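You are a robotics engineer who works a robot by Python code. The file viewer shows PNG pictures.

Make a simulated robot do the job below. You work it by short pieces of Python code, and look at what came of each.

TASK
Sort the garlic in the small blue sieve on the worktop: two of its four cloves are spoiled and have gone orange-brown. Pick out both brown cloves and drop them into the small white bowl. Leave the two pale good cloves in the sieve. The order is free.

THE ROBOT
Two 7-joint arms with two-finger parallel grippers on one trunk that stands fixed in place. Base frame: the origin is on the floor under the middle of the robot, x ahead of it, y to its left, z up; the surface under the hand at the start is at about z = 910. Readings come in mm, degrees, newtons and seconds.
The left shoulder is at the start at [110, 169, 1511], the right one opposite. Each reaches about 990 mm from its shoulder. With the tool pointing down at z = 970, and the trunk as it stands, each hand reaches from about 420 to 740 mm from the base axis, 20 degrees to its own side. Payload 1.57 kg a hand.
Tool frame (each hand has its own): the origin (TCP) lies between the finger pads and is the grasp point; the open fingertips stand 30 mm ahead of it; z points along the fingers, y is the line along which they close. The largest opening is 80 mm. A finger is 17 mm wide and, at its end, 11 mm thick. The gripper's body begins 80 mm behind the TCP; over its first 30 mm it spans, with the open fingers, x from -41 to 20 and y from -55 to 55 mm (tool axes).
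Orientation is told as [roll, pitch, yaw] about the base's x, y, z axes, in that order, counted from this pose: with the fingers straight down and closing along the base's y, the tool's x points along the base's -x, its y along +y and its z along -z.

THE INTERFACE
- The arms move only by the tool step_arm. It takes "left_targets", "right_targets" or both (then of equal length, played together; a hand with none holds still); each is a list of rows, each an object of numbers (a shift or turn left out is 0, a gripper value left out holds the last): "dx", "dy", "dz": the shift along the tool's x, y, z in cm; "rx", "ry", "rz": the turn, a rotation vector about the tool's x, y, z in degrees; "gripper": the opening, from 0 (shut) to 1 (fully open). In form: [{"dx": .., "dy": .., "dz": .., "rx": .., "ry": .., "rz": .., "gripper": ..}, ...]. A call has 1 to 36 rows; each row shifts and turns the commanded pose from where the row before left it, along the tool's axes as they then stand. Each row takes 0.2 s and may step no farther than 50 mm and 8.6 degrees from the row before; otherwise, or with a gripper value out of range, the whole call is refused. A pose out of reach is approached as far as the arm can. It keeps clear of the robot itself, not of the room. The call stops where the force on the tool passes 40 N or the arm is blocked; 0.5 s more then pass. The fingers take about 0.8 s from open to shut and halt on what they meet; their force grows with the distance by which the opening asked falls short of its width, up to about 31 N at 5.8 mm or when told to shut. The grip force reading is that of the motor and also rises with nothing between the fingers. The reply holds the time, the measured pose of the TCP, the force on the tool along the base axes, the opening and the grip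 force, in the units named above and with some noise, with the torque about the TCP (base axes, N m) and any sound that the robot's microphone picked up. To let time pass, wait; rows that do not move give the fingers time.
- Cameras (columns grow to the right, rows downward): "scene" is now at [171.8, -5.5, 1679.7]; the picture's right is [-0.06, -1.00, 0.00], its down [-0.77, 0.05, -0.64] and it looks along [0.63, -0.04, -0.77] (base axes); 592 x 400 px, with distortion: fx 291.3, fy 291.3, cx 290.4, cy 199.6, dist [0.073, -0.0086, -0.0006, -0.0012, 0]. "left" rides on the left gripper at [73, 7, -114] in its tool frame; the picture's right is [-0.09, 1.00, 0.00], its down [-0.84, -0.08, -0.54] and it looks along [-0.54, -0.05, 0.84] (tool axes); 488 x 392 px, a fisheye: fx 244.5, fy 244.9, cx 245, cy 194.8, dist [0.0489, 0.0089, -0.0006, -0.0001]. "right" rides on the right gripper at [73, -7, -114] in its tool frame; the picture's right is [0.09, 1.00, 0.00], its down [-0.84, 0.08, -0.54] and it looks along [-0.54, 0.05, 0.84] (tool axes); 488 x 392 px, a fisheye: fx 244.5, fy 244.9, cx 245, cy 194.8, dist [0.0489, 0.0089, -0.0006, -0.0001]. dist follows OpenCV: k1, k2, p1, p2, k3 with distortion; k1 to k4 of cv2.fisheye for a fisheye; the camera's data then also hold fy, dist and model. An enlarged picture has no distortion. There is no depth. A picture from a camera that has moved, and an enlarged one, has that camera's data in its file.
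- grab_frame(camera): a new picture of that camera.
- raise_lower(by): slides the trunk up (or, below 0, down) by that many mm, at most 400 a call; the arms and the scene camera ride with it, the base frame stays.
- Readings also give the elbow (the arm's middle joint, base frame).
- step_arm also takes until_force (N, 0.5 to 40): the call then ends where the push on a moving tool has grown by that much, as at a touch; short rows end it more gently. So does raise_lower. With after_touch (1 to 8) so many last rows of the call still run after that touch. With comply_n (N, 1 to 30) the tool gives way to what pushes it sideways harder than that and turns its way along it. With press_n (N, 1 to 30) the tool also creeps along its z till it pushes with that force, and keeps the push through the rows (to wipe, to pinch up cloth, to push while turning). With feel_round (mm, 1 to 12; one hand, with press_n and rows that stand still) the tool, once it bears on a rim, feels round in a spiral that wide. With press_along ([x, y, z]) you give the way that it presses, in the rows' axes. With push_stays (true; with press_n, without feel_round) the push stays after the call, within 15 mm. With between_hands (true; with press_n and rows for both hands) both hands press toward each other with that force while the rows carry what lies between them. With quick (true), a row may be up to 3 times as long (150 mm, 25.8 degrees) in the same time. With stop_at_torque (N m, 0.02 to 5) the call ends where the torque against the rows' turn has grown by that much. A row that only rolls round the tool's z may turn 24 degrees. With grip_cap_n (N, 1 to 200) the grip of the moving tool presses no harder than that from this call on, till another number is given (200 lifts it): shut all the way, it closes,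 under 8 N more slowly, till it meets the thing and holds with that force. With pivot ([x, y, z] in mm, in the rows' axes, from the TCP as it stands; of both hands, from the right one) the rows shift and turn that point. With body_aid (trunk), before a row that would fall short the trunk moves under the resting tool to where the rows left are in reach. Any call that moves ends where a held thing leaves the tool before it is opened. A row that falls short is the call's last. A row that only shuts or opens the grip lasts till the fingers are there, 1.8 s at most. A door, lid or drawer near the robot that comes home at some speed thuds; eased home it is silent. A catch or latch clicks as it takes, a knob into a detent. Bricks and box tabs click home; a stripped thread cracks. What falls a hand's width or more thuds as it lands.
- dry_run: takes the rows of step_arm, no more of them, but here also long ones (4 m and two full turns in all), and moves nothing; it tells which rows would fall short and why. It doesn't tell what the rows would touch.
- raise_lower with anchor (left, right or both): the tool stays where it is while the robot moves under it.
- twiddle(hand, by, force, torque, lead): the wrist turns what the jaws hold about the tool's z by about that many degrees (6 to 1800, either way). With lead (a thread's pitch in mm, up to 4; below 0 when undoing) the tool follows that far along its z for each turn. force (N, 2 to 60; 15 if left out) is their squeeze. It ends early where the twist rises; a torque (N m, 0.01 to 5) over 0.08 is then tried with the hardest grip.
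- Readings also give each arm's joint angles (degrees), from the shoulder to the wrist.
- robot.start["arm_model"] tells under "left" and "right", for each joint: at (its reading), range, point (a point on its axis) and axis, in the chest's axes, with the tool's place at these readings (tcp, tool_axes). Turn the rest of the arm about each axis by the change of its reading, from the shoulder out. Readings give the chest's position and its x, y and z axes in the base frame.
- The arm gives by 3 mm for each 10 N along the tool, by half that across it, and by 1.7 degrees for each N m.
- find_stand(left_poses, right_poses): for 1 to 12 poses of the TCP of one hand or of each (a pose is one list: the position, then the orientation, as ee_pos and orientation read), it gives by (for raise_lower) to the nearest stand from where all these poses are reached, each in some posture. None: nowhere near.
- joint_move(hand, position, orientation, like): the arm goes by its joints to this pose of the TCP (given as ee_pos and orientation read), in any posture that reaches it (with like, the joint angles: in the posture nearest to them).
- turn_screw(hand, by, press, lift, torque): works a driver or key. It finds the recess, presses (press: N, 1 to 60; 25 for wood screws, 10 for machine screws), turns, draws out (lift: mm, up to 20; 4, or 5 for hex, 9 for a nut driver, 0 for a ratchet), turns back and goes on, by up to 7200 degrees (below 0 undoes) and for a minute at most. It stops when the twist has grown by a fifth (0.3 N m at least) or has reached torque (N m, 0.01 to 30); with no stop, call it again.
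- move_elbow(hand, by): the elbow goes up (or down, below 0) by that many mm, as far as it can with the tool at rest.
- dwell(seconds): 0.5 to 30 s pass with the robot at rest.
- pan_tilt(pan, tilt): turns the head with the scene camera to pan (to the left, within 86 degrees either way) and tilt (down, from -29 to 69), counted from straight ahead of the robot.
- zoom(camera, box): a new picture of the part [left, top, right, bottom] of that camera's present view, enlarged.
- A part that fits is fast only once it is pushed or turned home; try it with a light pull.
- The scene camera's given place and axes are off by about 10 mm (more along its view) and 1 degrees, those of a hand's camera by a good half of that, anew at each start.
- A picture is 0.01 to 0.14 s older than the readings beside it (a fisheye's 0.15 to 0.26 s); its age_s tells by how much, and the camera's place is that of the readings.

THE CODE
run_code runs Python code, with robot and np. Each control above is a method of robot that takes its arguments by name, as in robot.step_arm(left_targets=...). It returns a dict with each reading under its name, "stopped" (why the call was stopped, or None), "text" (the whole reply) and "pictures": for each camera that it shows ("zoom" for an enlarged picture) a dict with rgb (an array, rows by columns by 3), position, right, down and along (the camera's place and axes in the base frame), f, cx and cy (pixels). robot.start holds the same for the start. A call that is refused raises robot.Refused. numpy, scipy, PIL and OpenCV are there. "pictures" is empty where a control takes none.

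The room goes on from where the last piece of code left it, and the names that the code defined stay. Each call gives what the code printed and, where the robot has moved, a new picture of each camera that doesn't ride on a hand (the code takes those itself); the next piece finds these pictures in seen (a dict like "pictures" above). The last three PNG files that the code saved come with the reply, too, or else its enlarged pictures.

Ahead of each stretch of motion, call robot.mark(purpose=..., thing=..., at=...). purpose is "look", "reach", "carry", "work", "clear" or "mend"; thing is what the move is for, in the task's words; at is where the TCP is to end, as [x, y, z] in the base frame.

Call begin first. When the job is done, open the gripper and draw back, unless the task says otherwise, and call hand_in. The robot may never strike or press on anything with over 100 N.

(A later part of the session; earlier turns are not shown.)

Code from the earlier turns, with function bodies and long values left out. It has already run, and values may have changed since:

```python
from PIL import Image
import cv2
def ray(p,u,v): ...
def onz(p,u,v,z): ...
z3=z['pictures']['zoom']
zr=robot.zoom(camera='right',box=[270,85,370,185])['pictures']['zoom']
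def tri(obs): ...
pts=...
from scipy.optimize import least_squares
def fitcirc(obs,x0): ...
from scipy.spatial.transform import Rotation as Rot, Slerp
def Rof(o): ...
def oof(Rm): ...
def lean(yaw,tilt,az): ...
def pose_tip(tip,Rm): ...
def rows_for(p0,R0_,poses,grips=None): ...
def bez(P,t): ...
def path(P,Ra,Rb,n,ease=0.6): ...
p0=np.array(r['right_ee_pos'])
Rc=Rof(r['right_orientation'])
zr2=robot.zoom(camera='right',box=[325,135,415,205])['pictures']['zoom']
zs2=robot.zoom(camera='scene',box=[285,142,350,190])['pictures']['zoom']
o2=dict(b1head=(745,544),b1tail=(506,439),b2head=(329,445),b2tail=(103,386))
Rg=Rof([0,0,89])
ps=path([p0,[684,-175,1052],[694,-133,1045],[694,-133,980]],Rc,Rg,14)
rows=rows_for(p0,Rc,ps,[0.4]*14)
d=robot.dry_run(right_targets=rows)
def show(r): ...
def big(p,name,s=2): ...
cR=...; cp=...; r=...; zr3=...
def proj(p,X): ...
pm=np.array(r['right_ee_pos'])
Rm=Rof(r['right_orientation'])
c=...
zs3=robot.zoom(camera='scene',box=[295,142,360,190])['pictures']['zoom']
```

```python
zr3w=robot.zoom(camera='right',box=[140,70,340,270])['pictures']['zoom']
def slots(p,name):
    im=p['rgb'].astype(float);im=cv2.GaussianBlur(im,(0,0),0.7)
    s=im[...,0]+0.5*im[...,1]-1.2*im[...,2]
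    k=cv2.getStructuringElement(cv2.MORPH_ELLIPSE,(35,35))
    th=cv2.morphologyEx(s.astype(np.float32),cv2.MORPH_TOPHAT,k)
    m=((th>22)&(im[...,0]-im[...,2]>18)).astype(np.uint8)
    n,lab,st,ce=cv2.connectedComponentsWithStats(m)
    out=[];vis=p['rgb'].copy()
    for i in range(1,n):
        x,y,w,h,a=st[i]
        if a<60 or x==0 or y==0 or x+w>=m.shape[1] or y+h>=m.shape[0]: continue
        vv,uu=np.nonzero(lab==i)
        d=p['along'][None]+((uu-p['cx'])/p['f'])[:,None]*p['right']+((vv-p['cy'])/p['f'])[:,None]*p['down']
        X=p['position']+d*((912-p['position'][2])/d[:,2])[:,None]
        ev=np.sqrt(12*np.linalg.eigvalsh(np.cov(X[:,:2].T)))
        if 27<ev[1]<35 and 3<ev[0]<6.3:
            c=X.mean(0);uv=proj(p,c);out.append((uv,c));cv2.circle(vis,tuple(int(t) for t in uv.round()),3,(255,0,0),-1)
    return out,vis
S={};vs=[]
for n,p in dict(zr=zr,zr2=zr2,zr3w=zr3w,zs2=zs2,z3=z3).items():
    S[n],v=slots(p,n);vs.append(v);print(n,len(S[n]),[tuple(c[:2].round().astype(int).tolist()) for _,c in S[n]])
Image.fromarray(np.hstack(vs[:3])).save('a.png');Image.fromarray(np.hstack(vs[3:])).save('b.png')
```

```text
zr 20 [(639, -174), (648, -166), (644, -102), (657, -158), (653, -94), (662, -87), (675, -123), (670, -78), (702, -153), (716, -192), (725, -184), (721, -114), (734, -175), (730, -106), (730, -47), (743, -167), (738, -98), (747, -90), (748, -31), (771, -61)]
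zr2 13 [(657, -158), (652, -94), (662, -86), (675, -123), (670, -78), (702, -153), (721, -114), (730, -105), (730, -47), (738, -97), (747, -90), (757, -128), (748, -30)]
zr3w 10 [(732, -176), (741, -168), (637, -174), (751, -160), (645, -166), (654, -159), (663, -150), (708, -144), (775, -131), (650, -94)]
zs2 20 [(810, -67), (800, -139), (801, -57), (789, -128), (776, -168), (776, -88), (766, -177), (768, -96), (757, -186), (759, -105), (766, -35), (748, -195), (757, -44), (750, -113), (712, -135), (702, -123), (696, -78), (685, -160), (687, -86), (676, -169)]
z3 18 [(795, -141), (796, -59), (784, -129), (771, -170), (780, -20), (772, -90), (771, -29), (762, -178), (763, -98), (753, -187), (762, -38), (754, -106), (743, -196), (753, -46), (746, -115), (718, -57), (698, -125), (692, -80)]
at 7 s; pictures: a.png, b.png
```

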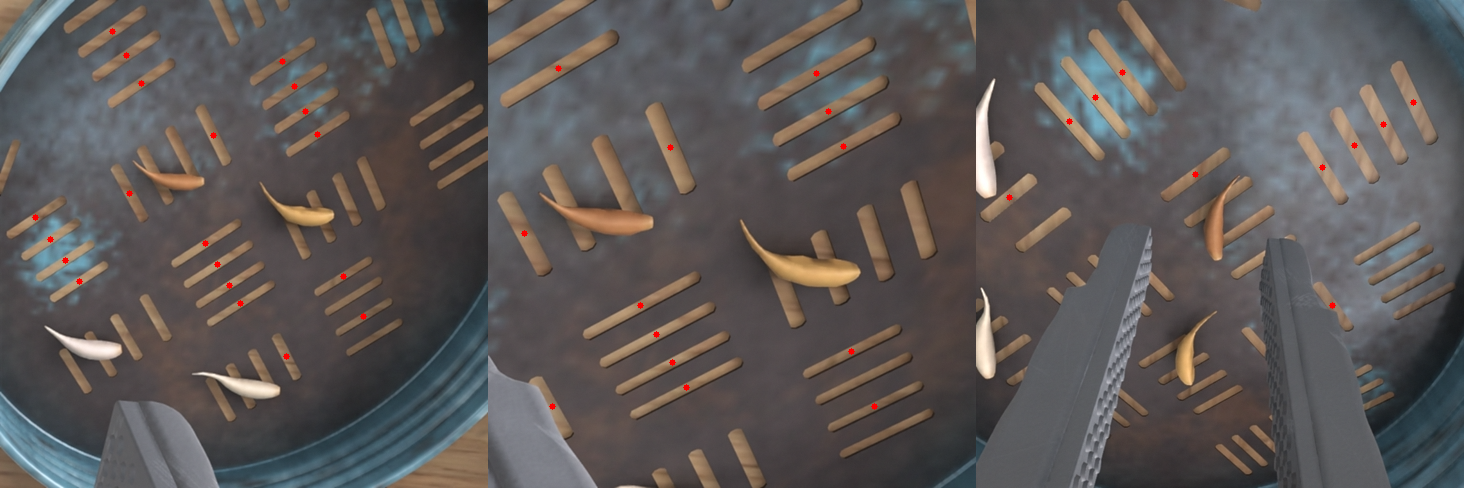

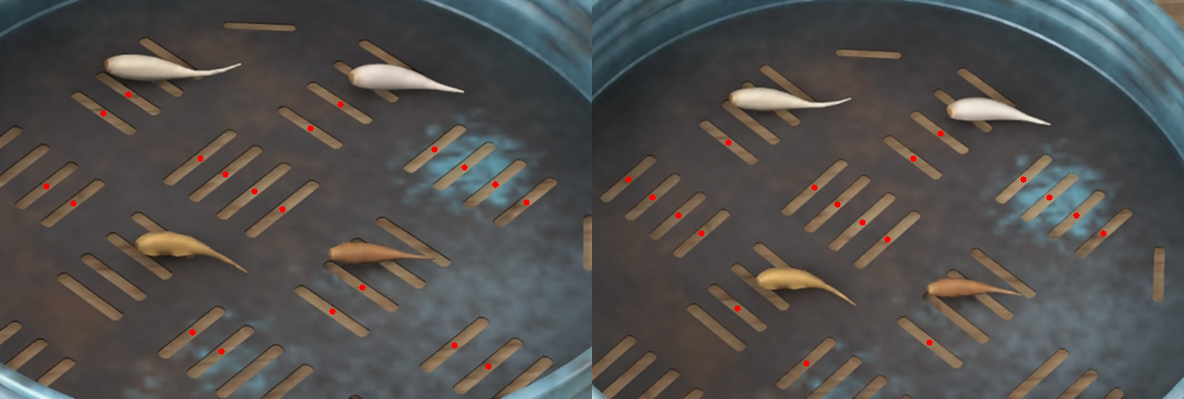

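```python
def fix(p,x):
    C=np.array([p['right'],p['down'],p['along']]).T
    C2=C@Rot.from_rotvec(np.radians(x[3:6])).as_matrix()
    q=dict(p);q['position']=p['position']+C@x[:3];q['right'],q['down'],q['along']=C2.T
    return q
def near(n,xy):
    d=[np.linalg.norm(c[:2]-xy) for _,c in S[n]];i=int(np.argmin(d));return S[n][i][0] if d[i]<3.5 else None
M=[]
for uv,c_ in S['zr2']:
    u=near('zr',c_[:2])
    if u is not None: M.append((zr2,uv,zr,u))
for uv,c_ in S['zr3w']:
    for n,p in (('zr',zr),('zr2',zr2)):
        u=near(n,c_[:2]-[6.5,8])
        if u is not None: M.append((zr3w,uv,p,u))
print(len(M))
def res(x):
    out=[]
    for p,u,q,v in M:
        out+=list((onz(fix(p,x),*u,x[6])-onz(fix(q,x),*v,x[6]))[:2]/1.0)
    q=fix(zr3,x)
    for s,uv in ((-1,(212,568)),(1,(666,612))):
        out+=list((2*proj(q,pm+Rm@np.array([x[7],s*x[8],30]))-uv)/4)
    out+=list(x[:3]/5)+list(x[3:6]/0.6)+[(x[7]-7.5)/1,(x[8]-17.5)/1]
    return out
f=least_squares(res,[0,0,0,0,0,0,912,7.5,17.5]);cal=f.x
print(cal.round(2),np.sqrt(np.diag(np.linalg.inv(f.jac.T@f.jac))).round(2),np.abs(f.fun).max())
for k,o in c.items():
    X,e=tri([(fix(p,cal),u/2,v/2) for p,u,v in o]);print(k,X.round(1),np.round(e,1))
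for k,(u,v) in dict(l=(421,580),r=(495,580),m=(458,580),h=(470,680),t=(472,490)).items(): print(k,onz(fix(zr3,cal),u/2,v/2,cal[6]+5).round(1))
for k,(u,v) in dict(b1head=(745,544),b1a=(665,517),b1b=(665,574),b1c=(590,535)).items():
    print(k,onz(fix(zr2,cal),u/2,v/2,cal[6]+5).round(1))
print('scene finger',onz(zs3,645/2,466/2,950.7), 'clove',onz(zs3,560/2,507/2,917))
```

```text
22
[ 8.4500e+00  5.2000e-01  1.1600e+00  1.2000e-01  5.0000e-02 -3.4000e-01
  9.1325e+02  7.4100e+00  1.7370e+01] [0.75 1.12 2.08 0.08 0.28 0.34 2.51 0.9  0.34] 1.6891078854759614
b2head [ 689.8 -117.6  922.4] [0.2 0.2]
b2tail [ 684.5 -149.2  922.9] [0.3 0.3]
s1a [ 688.6 -154.4  914.3] [0. 0.]
s1b [ 710.7 -136.4  914.8] [0.6 0.6]
s2a [ 680.3 -145.   914.2] [0.2 0.2]
s2b [ 702.1 -127.2  915.1] [0.6 0.6]
s3a [ 671.2 -134.8  914.1] [0.2 0.2]
s4a [ 661.7 -124.5  914.4] [0.1 0.1]
s4b [ 683.4 -107.4  916.1] [0.5 0.5]
l [ 695.2 -126.2  918.2]
r [ 688.3 -126.8  918.2]
m [ 691.7 -126.5  918.2]
h [ 690.  -116.2  918.2]
t [ 691.  -135.4  918.2]
b1head [700.1 -54.2 918.2]
b1a [697.3 -66.8 918.2]
b1b [705.6 -62.9 918.2]
b1c [700.8 -75.6 918.2]
scene finger [ 697.41282297 -142.02160485  950.7       ] clove [ 722.45647632 -135.54158824  917.        ]
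at 7 s; pictures: none, as the robot has not moved
```

```python
robot.mark(purpose='reach',thing='first brown clove in the blue sieve',at=[692,-128,945])
way=[[693.6,-131.8,975],[693.2,-130.4,970],[692.8,-129.3,965],[692.5,-128.7,960],[692.4,-128.5,955.5],[692.4,-128.5,952],[692.4,-128.5,949.3],[692.4,-128.5,947.3],[692.4,-128.5,946],[692.4,-128.5,945]]
ps=[(np.array(w),Rg) for w in way]
r=robot.step_arm(right_targets=rows_for(cp,cR,ps),until_force=3);show(r)
cp,cR=ps[-1]
zr4=robot.zoom(camera='right',box=[185,115,285,215])['pictures']['zoom'];big(zr4,'zr.png')
zs4=robot.zoom(camera='scene',box=[295,150,360,198])['pictures']['zoom'];big(zs4,'zs.png')
```

```text
{'stopped': None, 'time_s': 9.9, 'right_ee_pos': [692.7, -128.6, 945.7], 'right_orientation': [0.2, 0.2, 88.8], 'right_wrist_force': [0.1, 0.8, -0.5], 'right_width': 32.3, 'right_grip_force': 0.1, 'right_joint angles': [33.0, 33.7, -24.7, 1.0, 8.5, -33.7, -71.2], 'left_ee_pos': [657.1, 274.5, 1059.1], 'chest position': [4.8, -0.1, 1225.2]}
at 10 s; pictures: scene, zr.png, zs.png
```

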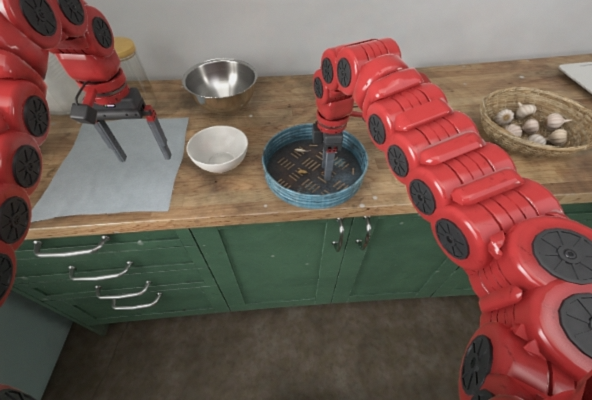

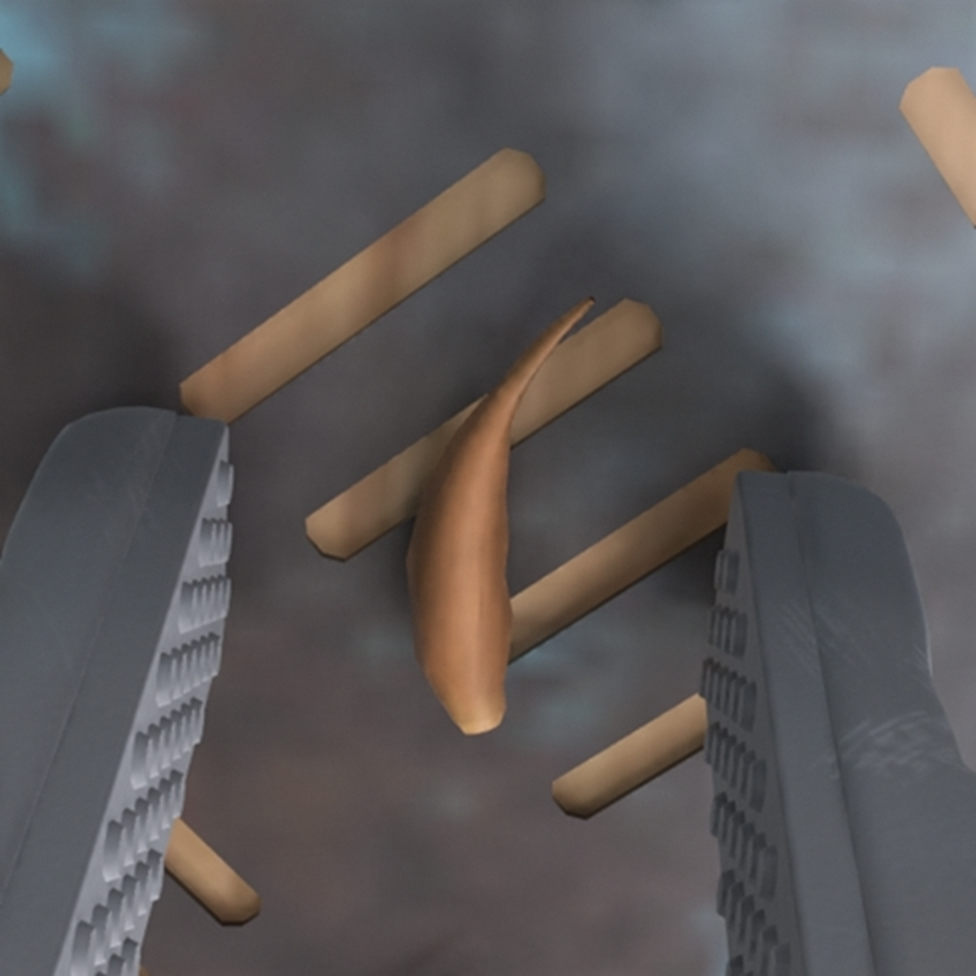

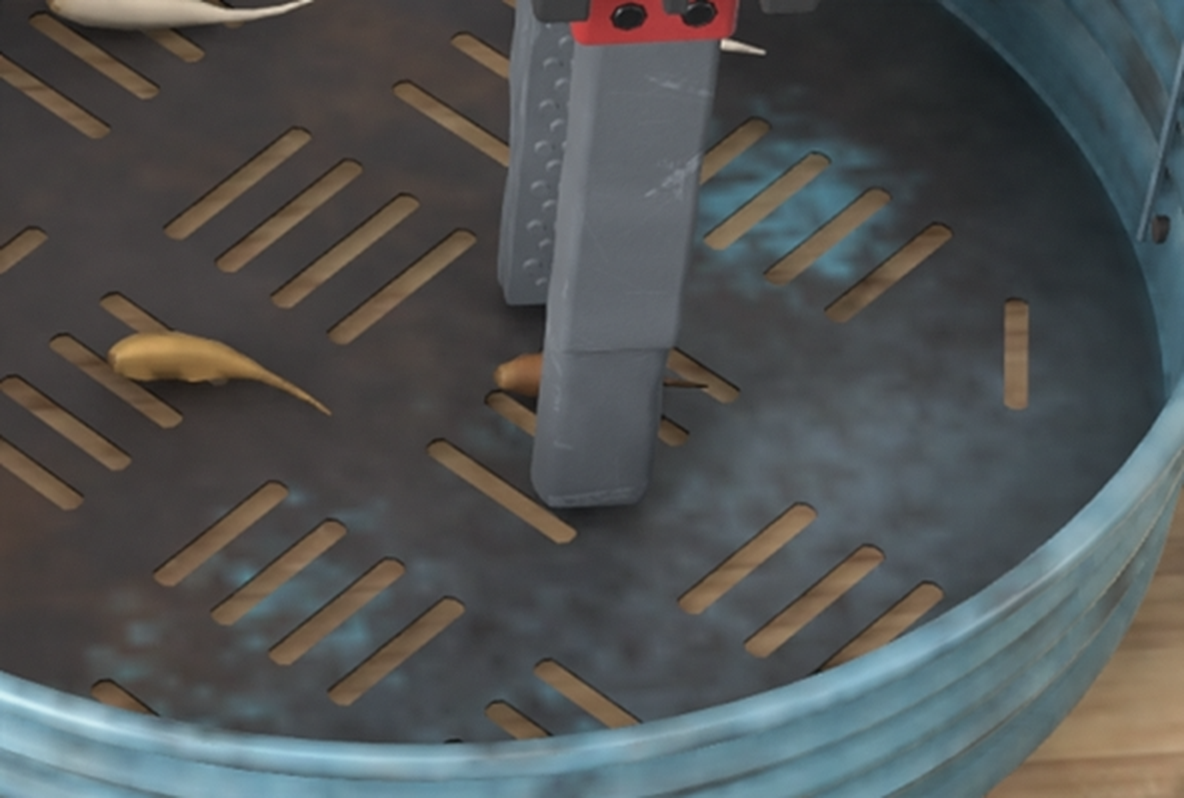

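```python
n4=dict(b2head=(481,727),b2tail=(592,299),s1a=(531,163),s2a=(648,314),s2b=(319,547),s4b=(562,808))
for k,(u,v) in n4.items():
    o=c[k]+[(zr4,u,v)]
    X,e=tri([(fix(p,cal),u/2,v/2) for p,u,v in o]);print(k,X.round(1),np.round(e,1))
q=fix(zr4,cal)
for zf in (910,912,914,916):
    print(zf,[np.linalg.norm(onz(fix(p,cal),a[0]/2,a[1]/2,zf)-onz(fix(p,cal),b[0]/2,b[1]/2,zf)).round(2) for p,a,b in ((zr4,n4['s1a'],n4['s4b']),(zr3,(513,271),(532,760)),(zr2,(35,386),(400,386)))])
```

```text
b2head [ 690.  -117.5  921.6] [0.2 0.6 0.6]
b2tail [ 684.6 -149.5  922.5] [0.1 0.7 0.8]
s1a [ 688.8 -154.8  914. ] [0.5 0.5 1. ]
s2a [ 680.4 -145.2  913.6] [0.3 0.6 0.9]
s2b [ 702.2 -127.3  914.7] [0.4 0.9 0.6]
s4b [ 683.6 -107.2  915.2] [0.3 0.8 0.5]
910 [np.float64(50.53), np.float64(50.07), np.float64(48.6)]
912 [np.float64(49.85), np.float64(49.52), np.float64(48.21)]
914 [np.float64(49.17), np.float64(48.98), np.float64(47.82)]
916 [np.float64(48.49), np.float64(48.43), np.float64(47.44)]
at 10 s; pictures: none, as the robot has not moved
```

```python
r=robot.step_arm(right_targets=[{'gripper':0}],grip_cap_n=6);show(r)
zr5=robot.zoom(camera='right',box=[185,115,285,215])['pictures']['zoom'];big(zr5,'zr.png')
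Rb=lean(89,28,26)
tipb=np.array([752,142,945.]);pb=tipb-30*Rb[:,2]
def carry(pa,Ra,pb,Rb,n,Pmid,u0=0.12,u1=0.85,ease=0.6):
    P=[pa]+Pmid+[pb]
    sl=Slerp([0,1],Rot.from_matrix([Ra,Rb]))
    ts=np.linspace(0,1,400);pp=np.array([bez(P,t) for t in ts])
    s=np.r_[0,np.cumsum(np.linalg.norm(np.diff(pp,axis=0),axis=1))];s/=s[-1]
    out=[]
    for i in range(1,n+1):
        u=i/n;u=min((1-ease)*u+ease*(3*u*u-2*u**3),1)
        w=np.clip((u-u0)/(u1-u0),0,1);w=0.5*w+0.5*(3*w*w-2*w**3)
        out.append((bez(P,np.interp(u,s,ts)),sl(min(w,1)).as_matrix()))
    return out
ps=carry(cp,cR,pb,Rb,18,[[692,-128,1040],[705,-30,1050],[735,118,1075]])
for p_,R_ in ps: print((p_+30*R_[:,2]).round(),oof(R_).round())
print(robot.dry_run(right_targets=rows_for(cp,cR,ps))['text'])
L2=robot.grab_frame(camera='left')['pictures']['left'];big(L2,'L.png')
```

```text
{'stopped': None, 'time_s': 12.4, 'right_ee_pos': [693.2, -129.1, 946.1], 'right_orientation': [0.1, -0.1, 88.8], 'right_wrist_force': [-0.6, -0.3, 0.9], 'right_width': 5.5, 'right_grip_force': 7.4, 'right_joint angles': [32.8, 33.7, -24.5, 1.0, 8.5, -33.8, -71.5], 'left_ee_pos': [657.0, 274.6, 1059.2], 'chest position': [4.6, -0.0, 1225.2]}
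[ 692. -128.  925.] [ 0.  0. 89.]
[ 693. -126.  938.] [ 0.  0. 89.]
[ 693. -121.  953.] [ 0.  0. 89.]
[ 695. -110.  969.] [-1. -0. 89.]
[698. -94. 983.] [-2. -1. 89.]
[703. -74. 995.] [-5. -2. 89.]
[ 707.  -52. 1004.] [-7. -4. 89.]
[ 713.  -27. 1010.] [-10.  -5.  89.]
[ 7.190e+02 -1.000e+00  1.014e+03] [-13.  -7.  90.]
[ 725.   24. 1016.] [-16.  -8.  90.]
[ 731.   50. 1015.] [-19.  -9.  91.]
[ 737.   74. 1011.] [-22. -11.  91.]
[ 742.   95. 1004.] [-24. -12.  91.]
[746. 113. 994.] [-25. -12.  92.]
[749. 127. 981.] [-25. -12.  92.]
[750. 135. 967.] [-25. -12.  92.]
[751. 140. 954.] [-25. -12.  92.]
[752. 142. 945.] [-25. -12.  92.]
every row is in reach
at 12 s; pictures: scene, zr.png, L.png
```

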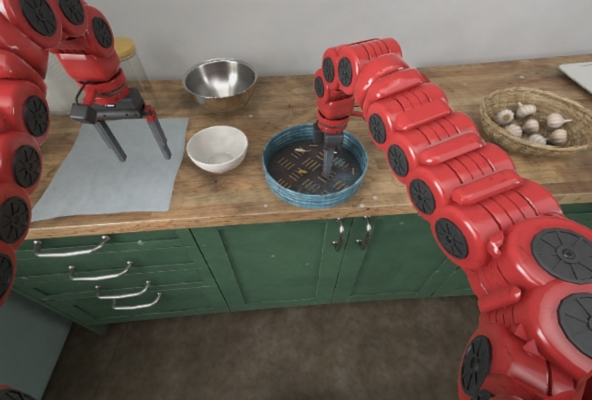

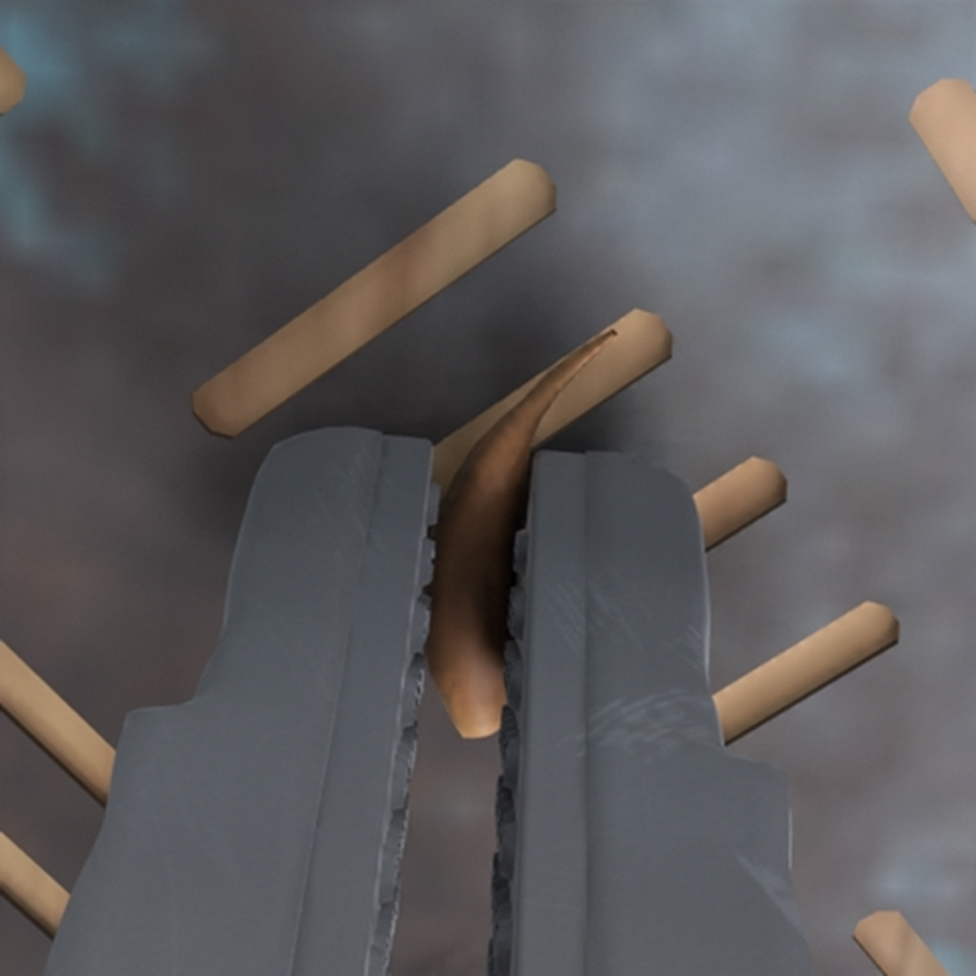

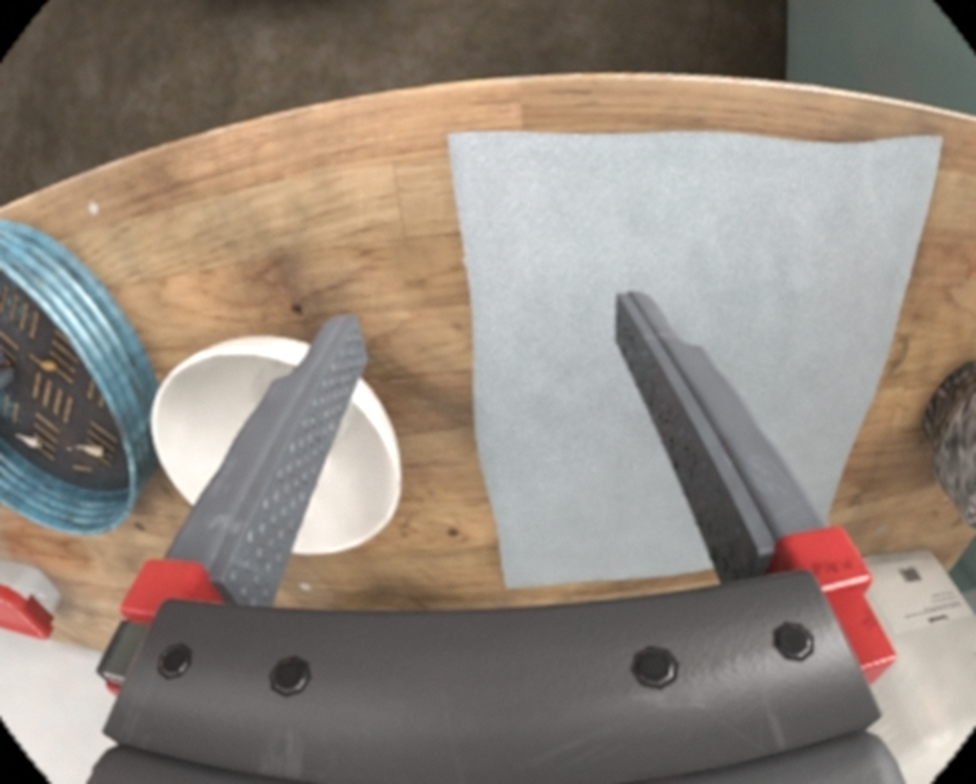

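```python
robot.mark(purpose='carry',thing='first brown clove to the small white bowl',at=[float(round(v)) for v in pb])
r=robot.step_arm(right_targets=rows_for(cp,cR,ps));show(r)
cp,cR=ps[-1]
R6=robot.grab_frame(camera='right')['pictures']['right'];big(R6,'R.png')
zs6=robot.zoom(camera='scene',box=[175,95,375,230])['pictures']['zoom'];big(zs6,'zs.png')
```

```text
{'stopped': None, 'time_s': 16.6, 'right_ee_pos': [737.5, 135.6, 971.7], 'right_orientation': [-25.3, -12.3, 91.8], 'right_wrist_force': [-0.1, 0.8, -0.6], 'right_width': 5.5, 'right_grip_force': 7.6, 'right_joint angles': [12.2, 31.3, -25.9, 2.7, -3.8, -25.3, -48.8], 'left_ee_pos': [657.4, 275.4, 1058.8], 'chest position': [3.1, 0.6, 1226.5]}
at 17 s; pictures: scene, R.png, zs.png
```

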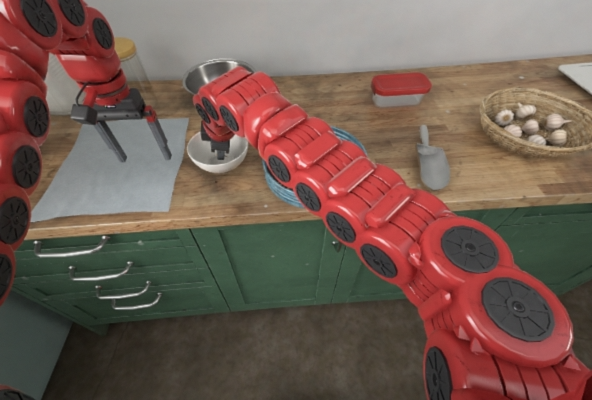

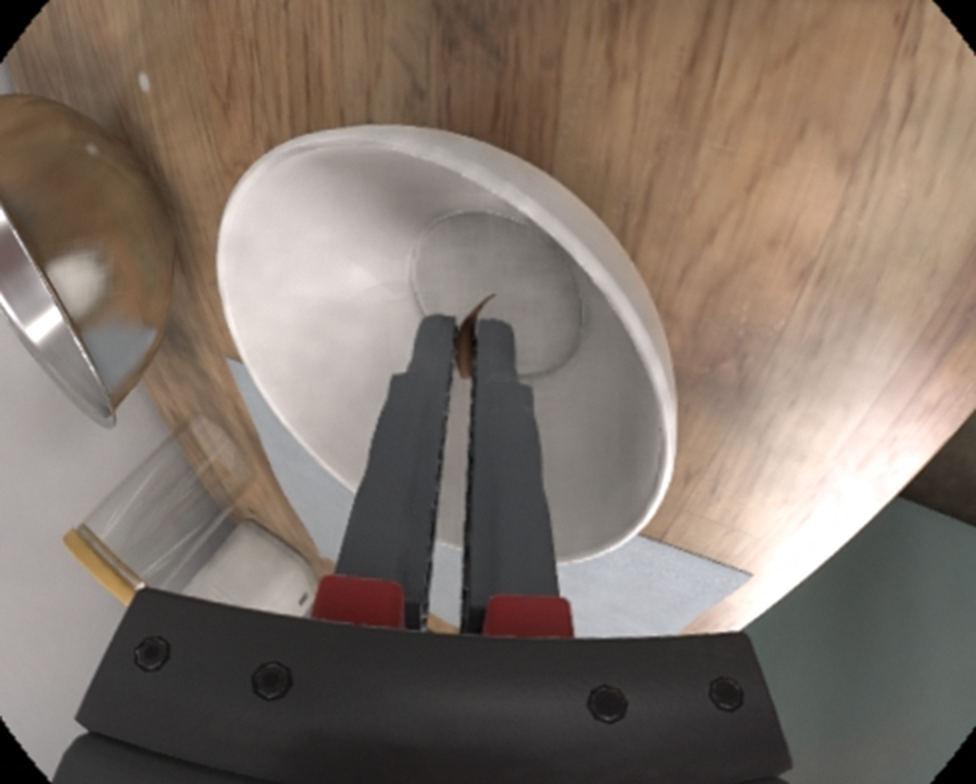

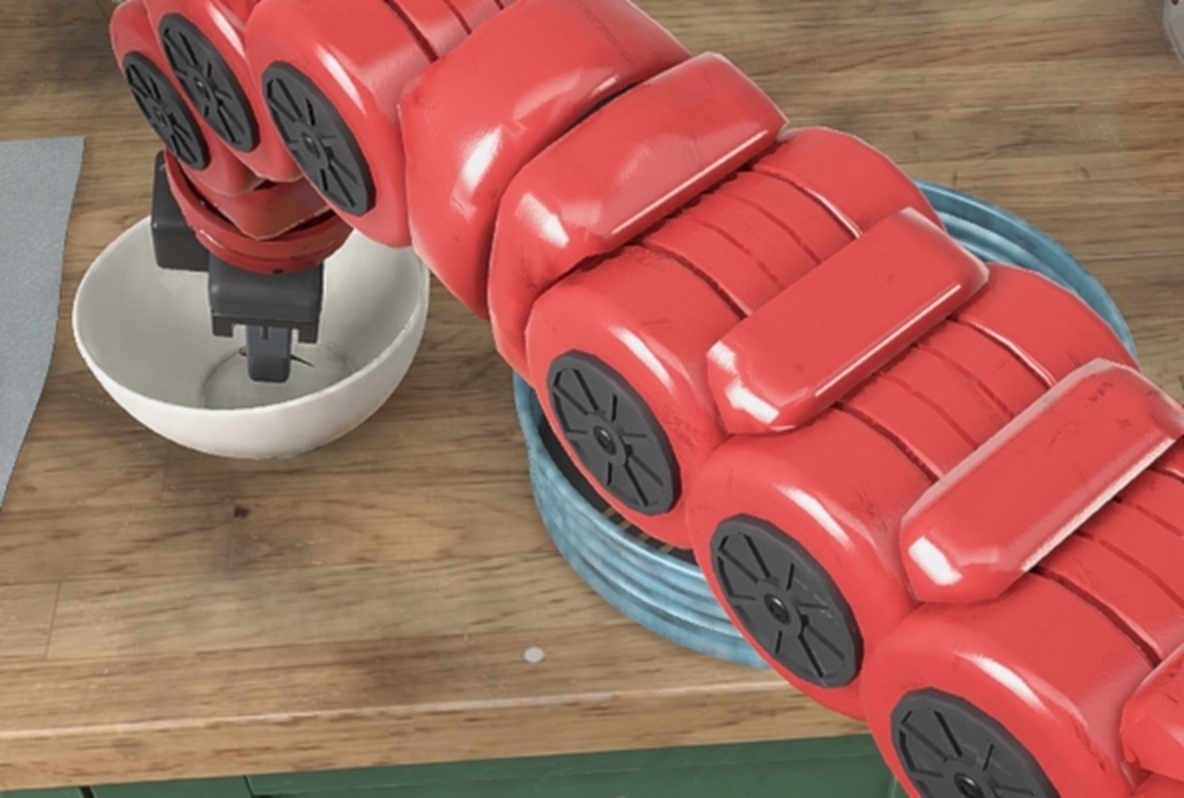

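```python
robot.mark(purpose='clear',thing='first brown clove in the small white bowl',at=[float(round(v)) for v in pb])
r=robot.step_arm(right_targets=[{'gripper':0.4}]);show(r)
zr7=robot.zoom(camera='right',box=[150,70,330,250])['pictures']['zoom'];big(zr7,'zr.png')
# second clove from calibrated views
for k,o in dict(head=[(zr,334,215),(zr2,745/2,544/2),(zr3w,1187-976,385)],tail=[(zr,261,183),(zr2,506/2,439/2),(zr3w,1217-976,311),(zr3,467/2,896/2)],
   mid=[(zr,309,216),(zr2,660/2,545/2),(zr3w,1186-976,360)]).items():
    X,e=tri([(fix(p,cal),u,v) for p,u,v in o]);print(k,X.round(1),np.round(e,1))
Image.fromarray(zr3w['rgb'][290:410,160:280]).resize((720,720),Image.LANCZOS).save('c.png')
```

```text
{'stopped': None, 'time_s': 17.4, 'right_ee_pos': [737.7, 136.1, 971.7], 'right_orientation': [-25.3, -12.3, 91.9], 'right_wrist_force': [-0.1, -0.4, 0.9], 'right_width': 31.5, 'right_grip_force': 0.2, 'right_joint angles': [11.9, 31.3, -25.7, 2.6, -3.7, -25.2, -48.9], 'left_ee_pos': [657.4, 275.4, 1058.7], 'chest position': [3.1, 0.7, 1226.5]}
head [698.7 -57.2 922.5] [0.4 0.5 0.9]
tail [688.9 -91.4 917.5] [0.6 0.6 0.4 0.3]
mid [700.2 -67.6 920.5] [0.3 0.2 0.5]
at 18 s; pictures: scene, zr.png, c.png
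```

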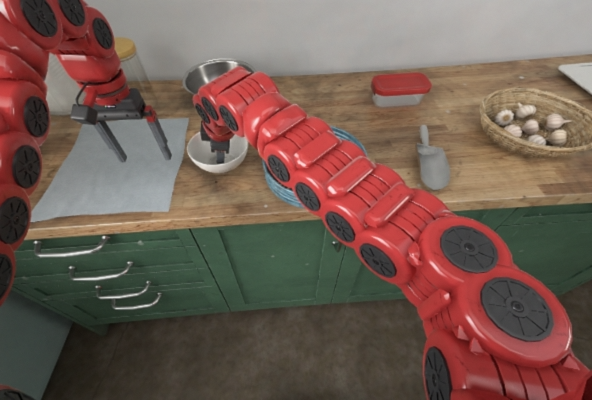

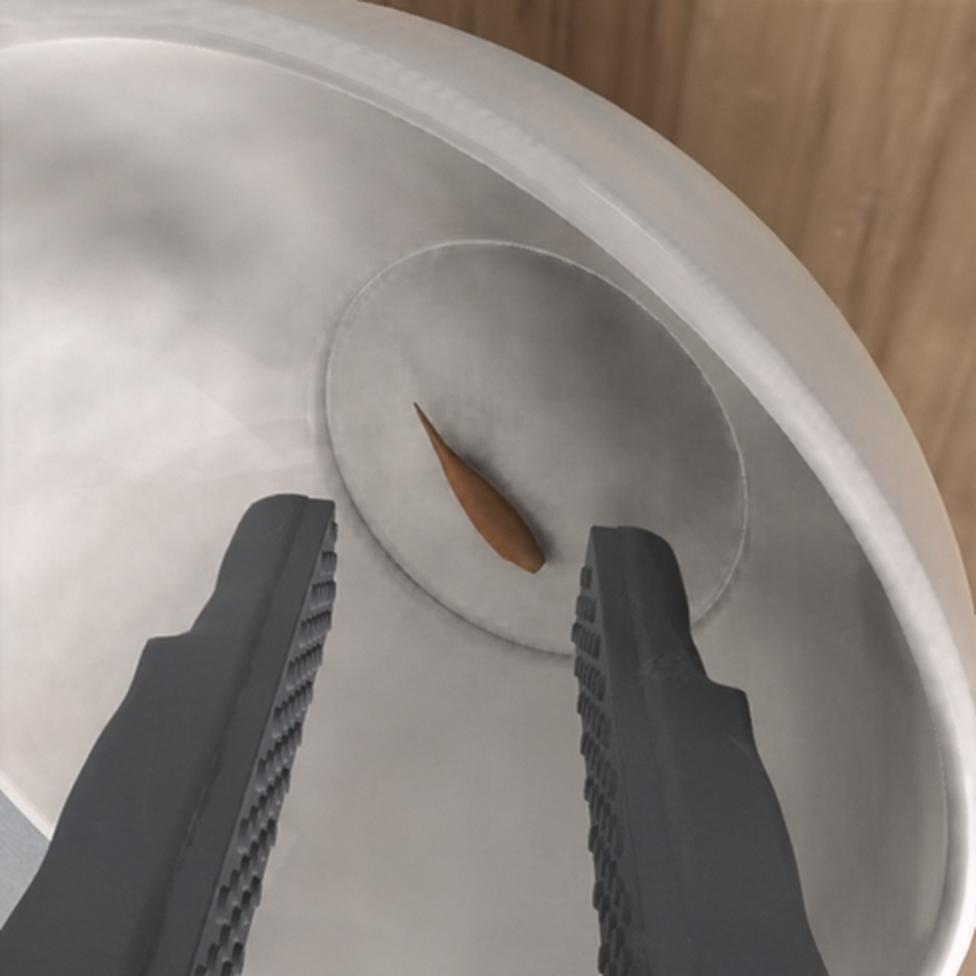

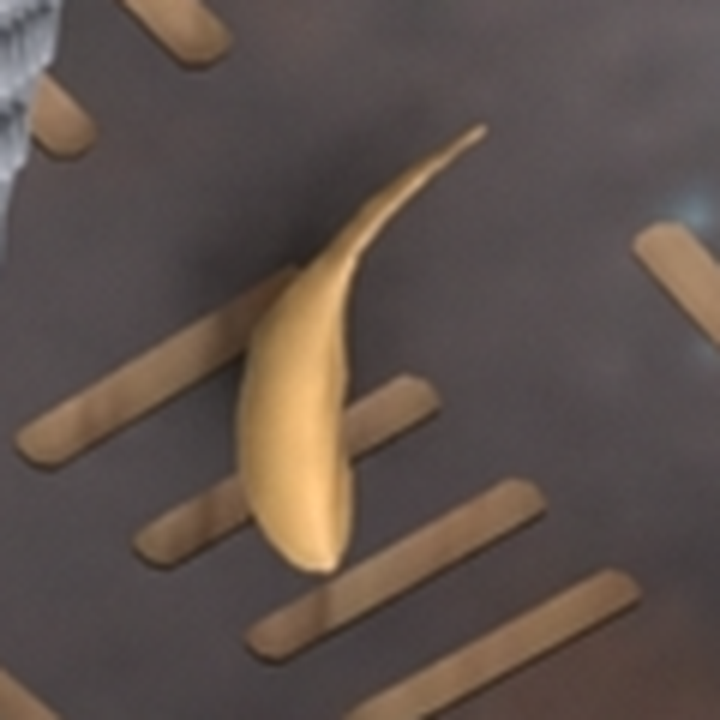

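```python
robot.mark(purpose='reach',thing='second brown clove in the blue sieve',at=[700,-68,945])
Rg2=Rof([0,0,91])
ps=carry(cp,cR,np.array([700.3,-68,960]),Rg2,16,[[735,120,1075],[705,0,1050],[700,-68,1055]],u0=0.12,u1=0.8)
for p_,R_ in ps: print((p_+30*R_[:,2]).round().tolist(),oof(R_).round())
rows=rows_for(cp,cR,ps)
d=robot.dry_run(right_targets=rows);print(d['text'])
if 'every row' in d['text']:
    r=robot.step_arm(right_targets=rows);show(r)
    cp,cR=ps[-1]
    zr8=robot.zoom(camera='right',box=[185,110,285,210])['pictures']['zoom'];big(zr8,'zr.png')
    print(2*proj(fix(zr8,cal),[700.2,-68,920.5]))
```

```text
[752.0, 140.0, 954.0] [-25. -12.  92.]
[750.0, 136.0, 967.0] [-25. -12.  92.]
[749.0, 129.0, 981.0] [-25. -12.  92.]
[745.0, 117.0, 995.0] [-24. -11.  92.]
[740.0, 99.0, 1006.0] [-21. -10.  91.]
[734.0, 78.0, 1014.0] [-18.  -9.  91.]
[727.0, 55.0, 1018.0] [-14.  -7.  91.]
[721.0, 30.0, 1018.0] [-11.  -5.  91.]
[714.0, 6.0, 1016.0] [-7. -4. 91.]
[709.0, -17.0, 1009.0] [-4. -2. 91.]
[705.0, -38.0, 999.0] [-2. -1. 91.]
[702.0, -53.0, 985.0] [ 0.  0. 91.]
[701.0, -62.0, 968.0] [ 0.  0. 91.]
[700.0, -66.0, 952.0] [ 0.  0. 91.]
[700.0, -68.0, 939.0] [ 0.  0. 91.]
[700.0, -68.0, 930.0] [ 0.  0. 91.]
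every row is in reach
{'stopped': None, 'time_s': 21.6, 'right_ee_pos': [699.3, -69.0, 961.1], 'right_orientation': [-0.1, -0.2, 90.9], 'right_wrist_force': [0.6, -0.1, 0.3], 'right_width': 31.5, 'right_grip_force': 0.1, 'right_joint angles': [19.6, 34.2, -19.6, 0.6, 8.2, -34.0, -70.3], 'left_ee_pos': [657.5, 274.9, 1058.9], 'chest position': [3.6, 1.4, 1224.2]}
[476.95912718 527.3975522 ]
at 22 s; pictures: scene, zr.png
```

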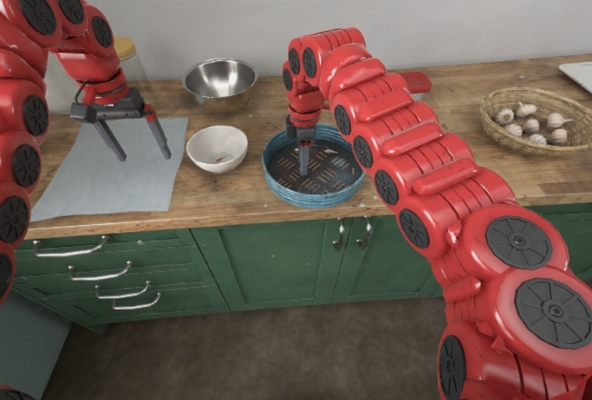

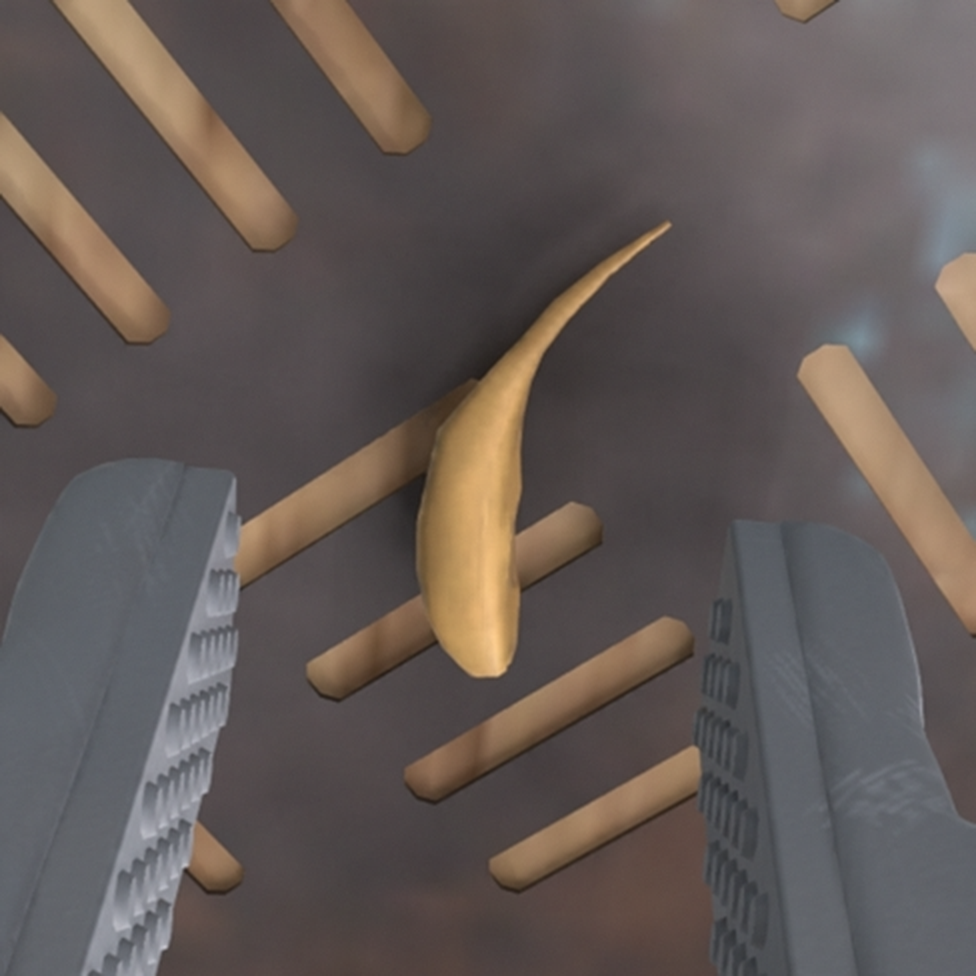

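```python
way=[[700.6,-67.7,955.5],[700.8,-67.5,951.8],[700.8,-67.5,949],[700.8,-67.5,947.2],[700.8,-67.5,946],[700.8,-67.5,945.3]]
ps=[(np.array(w),Rg2) for w in way]
r=robot.step_arm(right_targets=rows_for(cp,cR,ps),until_force=3);show(r)
if r['stopped'] is None:
    cp,cR=ps[-1]
    r=robot.step_arm(right_targets=[{'gripper':0}],grip_cap_n=6);show(r)
zr9=robot.zoom(camera='right',box=[185,115,285,215])['pictures']['zoom'];big(zr9,'zr.png')
```

```text
{'stopped': None, 'time_s': 23.3, 'right_ee_pos': [700.0, -67.1, 944.6], 'right_orientation': [0.0, -0.2, 90.9], 'right_wrist_force': [0.2, -0.8, -0.5], 'right_width': 31.5, 'right_grip_force': 0.0, 'right_joint angles': [19.3, 33.9, -19.5, 0.2, 7.5, -33.1, -70.6], 'left_ee_pos': [657.5, 275.1, 1058.9], 'chest position': [3.6, 1.3, 1224.2]}
{'stopped': None, 'time_s': 25.3, 'right_ee_pos': [700.7, -66.5, 946.2], 'right_orientation': [-0.1, 0.1, 90.9], 'right_wrist_force': [0.3, -0.2, 0.4], 'right_width': 6.5, 'right_grip_force': 13.6, 'right_joint angles': [19.3, 34.0, -19.6, 0.1, 7.4, -33.1, -70.4], 'left_ee_pos': [657.4, 275.0, 1059.0], 'chest position': [3.5, 1.2, 1224.2]}
at 25 s; pictures: scene, zr.png
```

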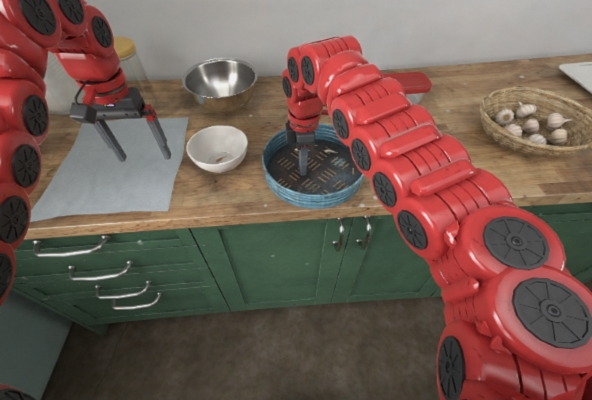

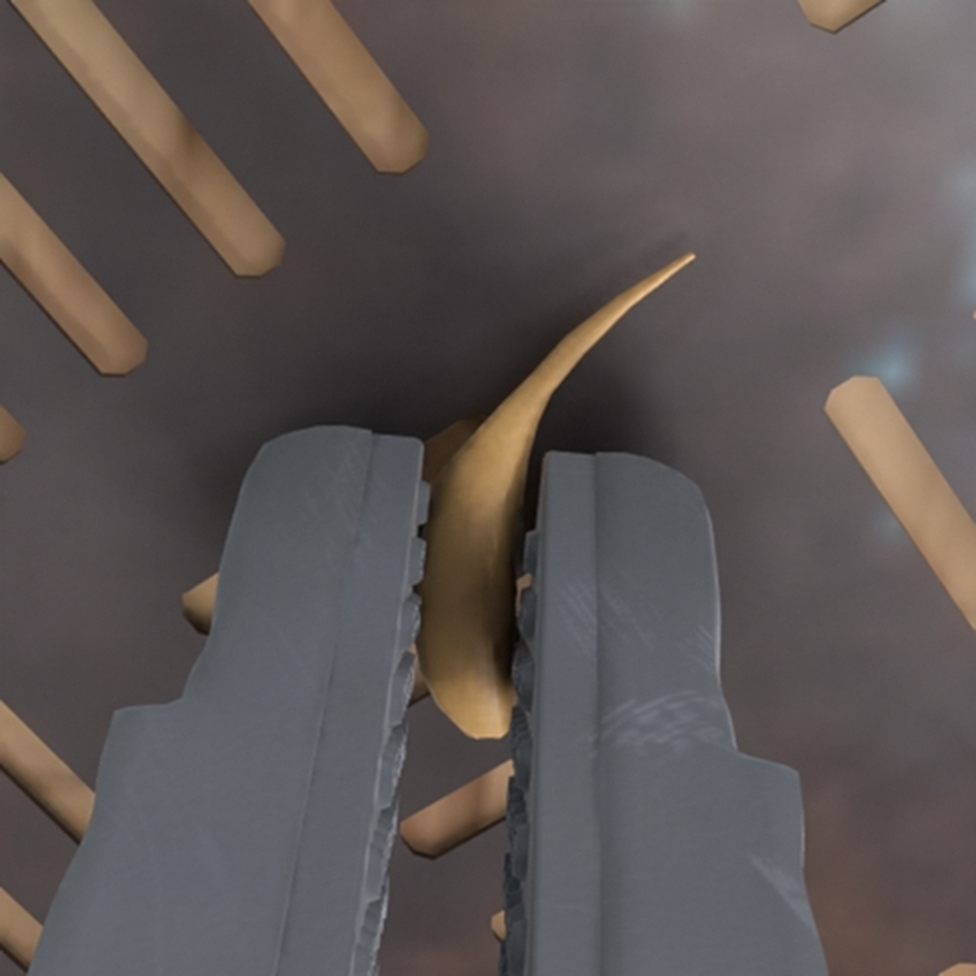

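```python
pb2=np.array([746,140,945.])-30*Rb[:,2]
robot.mark(purpose='carry',thing='second brown clove to the small white bowl',at=[float(round(v)) for v in pb2])
ps=carry(cp,cR,pb2,Rb,16,[[700,-67,1045],[705,0,1050],[730,118,1075]])
for p_,R_ in ps: print((p_+30*R_[:,2]).round().tolist(),oof(R_).round())
rows=rows_for(cp,cR,ps)
d=robot.dry_run(right_targets=rows);print(d['text'])
if 'every row' in d['text']:
    r=robot.step_arm(right_targets=rows);show(r)
    cp,cR=ps[-1]
    q=robot.zoom(camera='right',box=[150,70,330,250])['pictures']['zoom'];big(q,'zr.png')
```

```text
[701.0, -67.0, 925.0] [ 0.  0. 91.]
[701.0, -66.0, 938.0] [ 0.  0. 91.]
[701.0, -62.0, 954.0] [-0. -0. 91.]
[702.0, -54.0, 971.0] [-2. -1. 91.]
[705.0, -40.0, 988.0] [-4. -2. 91.]
[709.0, -21.0, 1001.0] [-7. -3. 91.]
[714.0, 2.0, 1010.0] [-10.  -5.  91.]
[719.0, 26.0, 1015.0] [-13.  -7.  91.]
[725.0, 51.0, 1017.0] [-17.  -8.  91.]
[731.0, 75.0, 1014.0] [-20. -10.  91.]
[736.0, 97.0, 1007.0] [-22. -11.  91.]
[740.0, 114.0, 996.0] [-24. -12.  92.]
[743.0, 127.0, 982.0] [-25. -12.  92.]
[745.0, 134.0, 967.0] [-25. -12.  92.]
[746.0, 138.0, 954.0] [-25. -12.  92.]
[746.0, 140.0, 945.0] [-25. -12.  92.]
every row is in reach
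{'stopped': None, 'time_s': 29.0, 'right_ee_pos': [732.4, 133.7, 971.7], 'right_orientation': [-25.4, -12.4, 91.7], 'right_wrist_force': [0.4, 0.4, 0.0], 'right_width': 6.4, 'right_grip_force': 13.3, 'right_joint angles': [14.7, 31.0, -27.5, 3.3, -4.8, -25.8, -48.1], 'left_ee_pos': [657.4, 275.5, 1058.8], 'chest position': [3.5, 1.8, 1224.6]}
at 29 s; pictures: scene, zr.png
```

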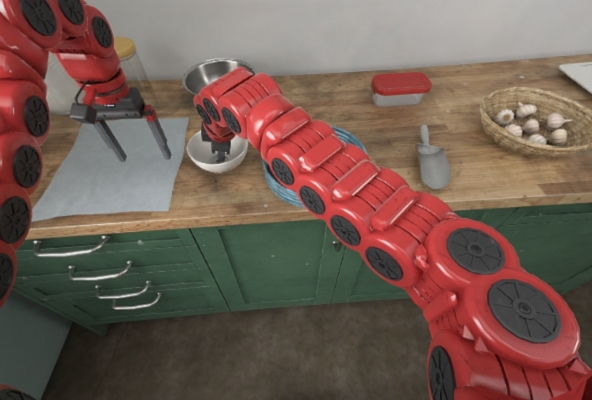

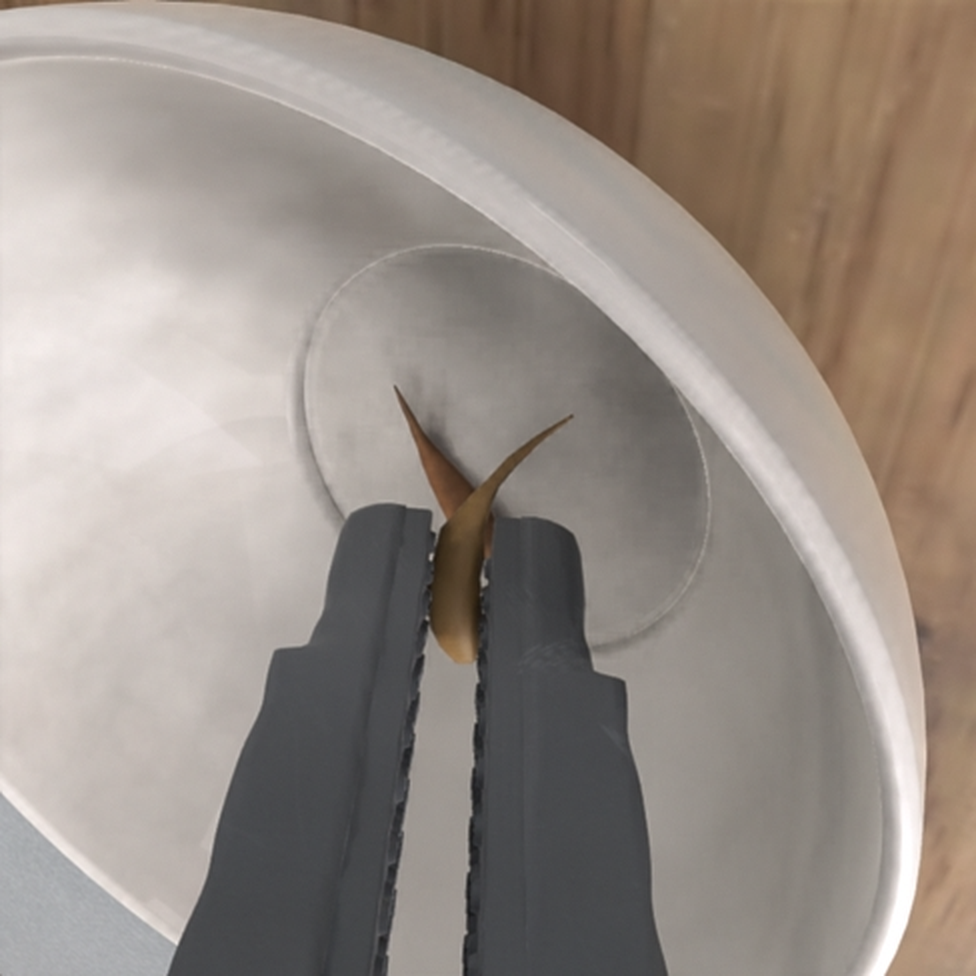

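```python
pe=np.array([660,20,1110.])
robot.mark(purpose='clear',thing='second brown clove in the small white bowl',at=pe.tolist())
r=robot.step_arm(right_targets=[{'gripper':0.4}]);show(r)
q=robot.zoom(camera='right',box=[150,70,330,250])['pictures']['zoom'];big(q,'zr.png')
ps=carry(cp,cR,pe,lean(89,12,26),10,[[715,122,1060]],u0=0.2,u1=1.0)
for p_,R_ in ps: print((p_+30*R_[:,2]).round().tolist(),oof(R_).round())
rows=rows_for(cp,cR,ps,[None]*4+[1.0]*6)
print(robot.dry_run(right_targets=rows)['text'])
```

```text
{'stopped': None, 'time_s': 29.8, 'right_ee_pos': [731.9, 133.9, 971.8], 'right_orientation': [-25.4, -12.3, 91.7], 'right_wrist_force': [-1.2, 0.7, 0.4], 'right_width': 31.5, 'right_grip_force': 0.0, 'right_joint angles': [14.7, 31.0, -27.6, 3.3, -4.8, -25.8, -48.1], 'left_ee_pos': [657.4, 275.4, 1058.8], 'chest position': [3.5, 1.7, 1224.6]}
[744.0, 138.0, 956.0] [-25. -12.  92.]
[739.0, 134.0, 972.0] [-25. -12.  92.]
[733.0, 126.0, 991.0] [-25. -12.  92.]
[724.0, 114.0, 1011.0] [-23. -11.  91.]
[713.0, 99.0, 1029.0] [-20. -10.  91.]
[701.0, 81.0, 1045.0] [-17.  -9.  90.]
[689.0, 63.0, 1058.0] [-15.  -7.  90.]
[679.0, 46.0, 1069.0] [-13.  -6.  90.]
[671.0, 32.0, 1076.0] [-11.  -6.  90.]
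[666.0, 23.0, 1081.0] [-11.  -5.  90.]
every row is in reach
at 30 s; pictures: scene, zr.png
```

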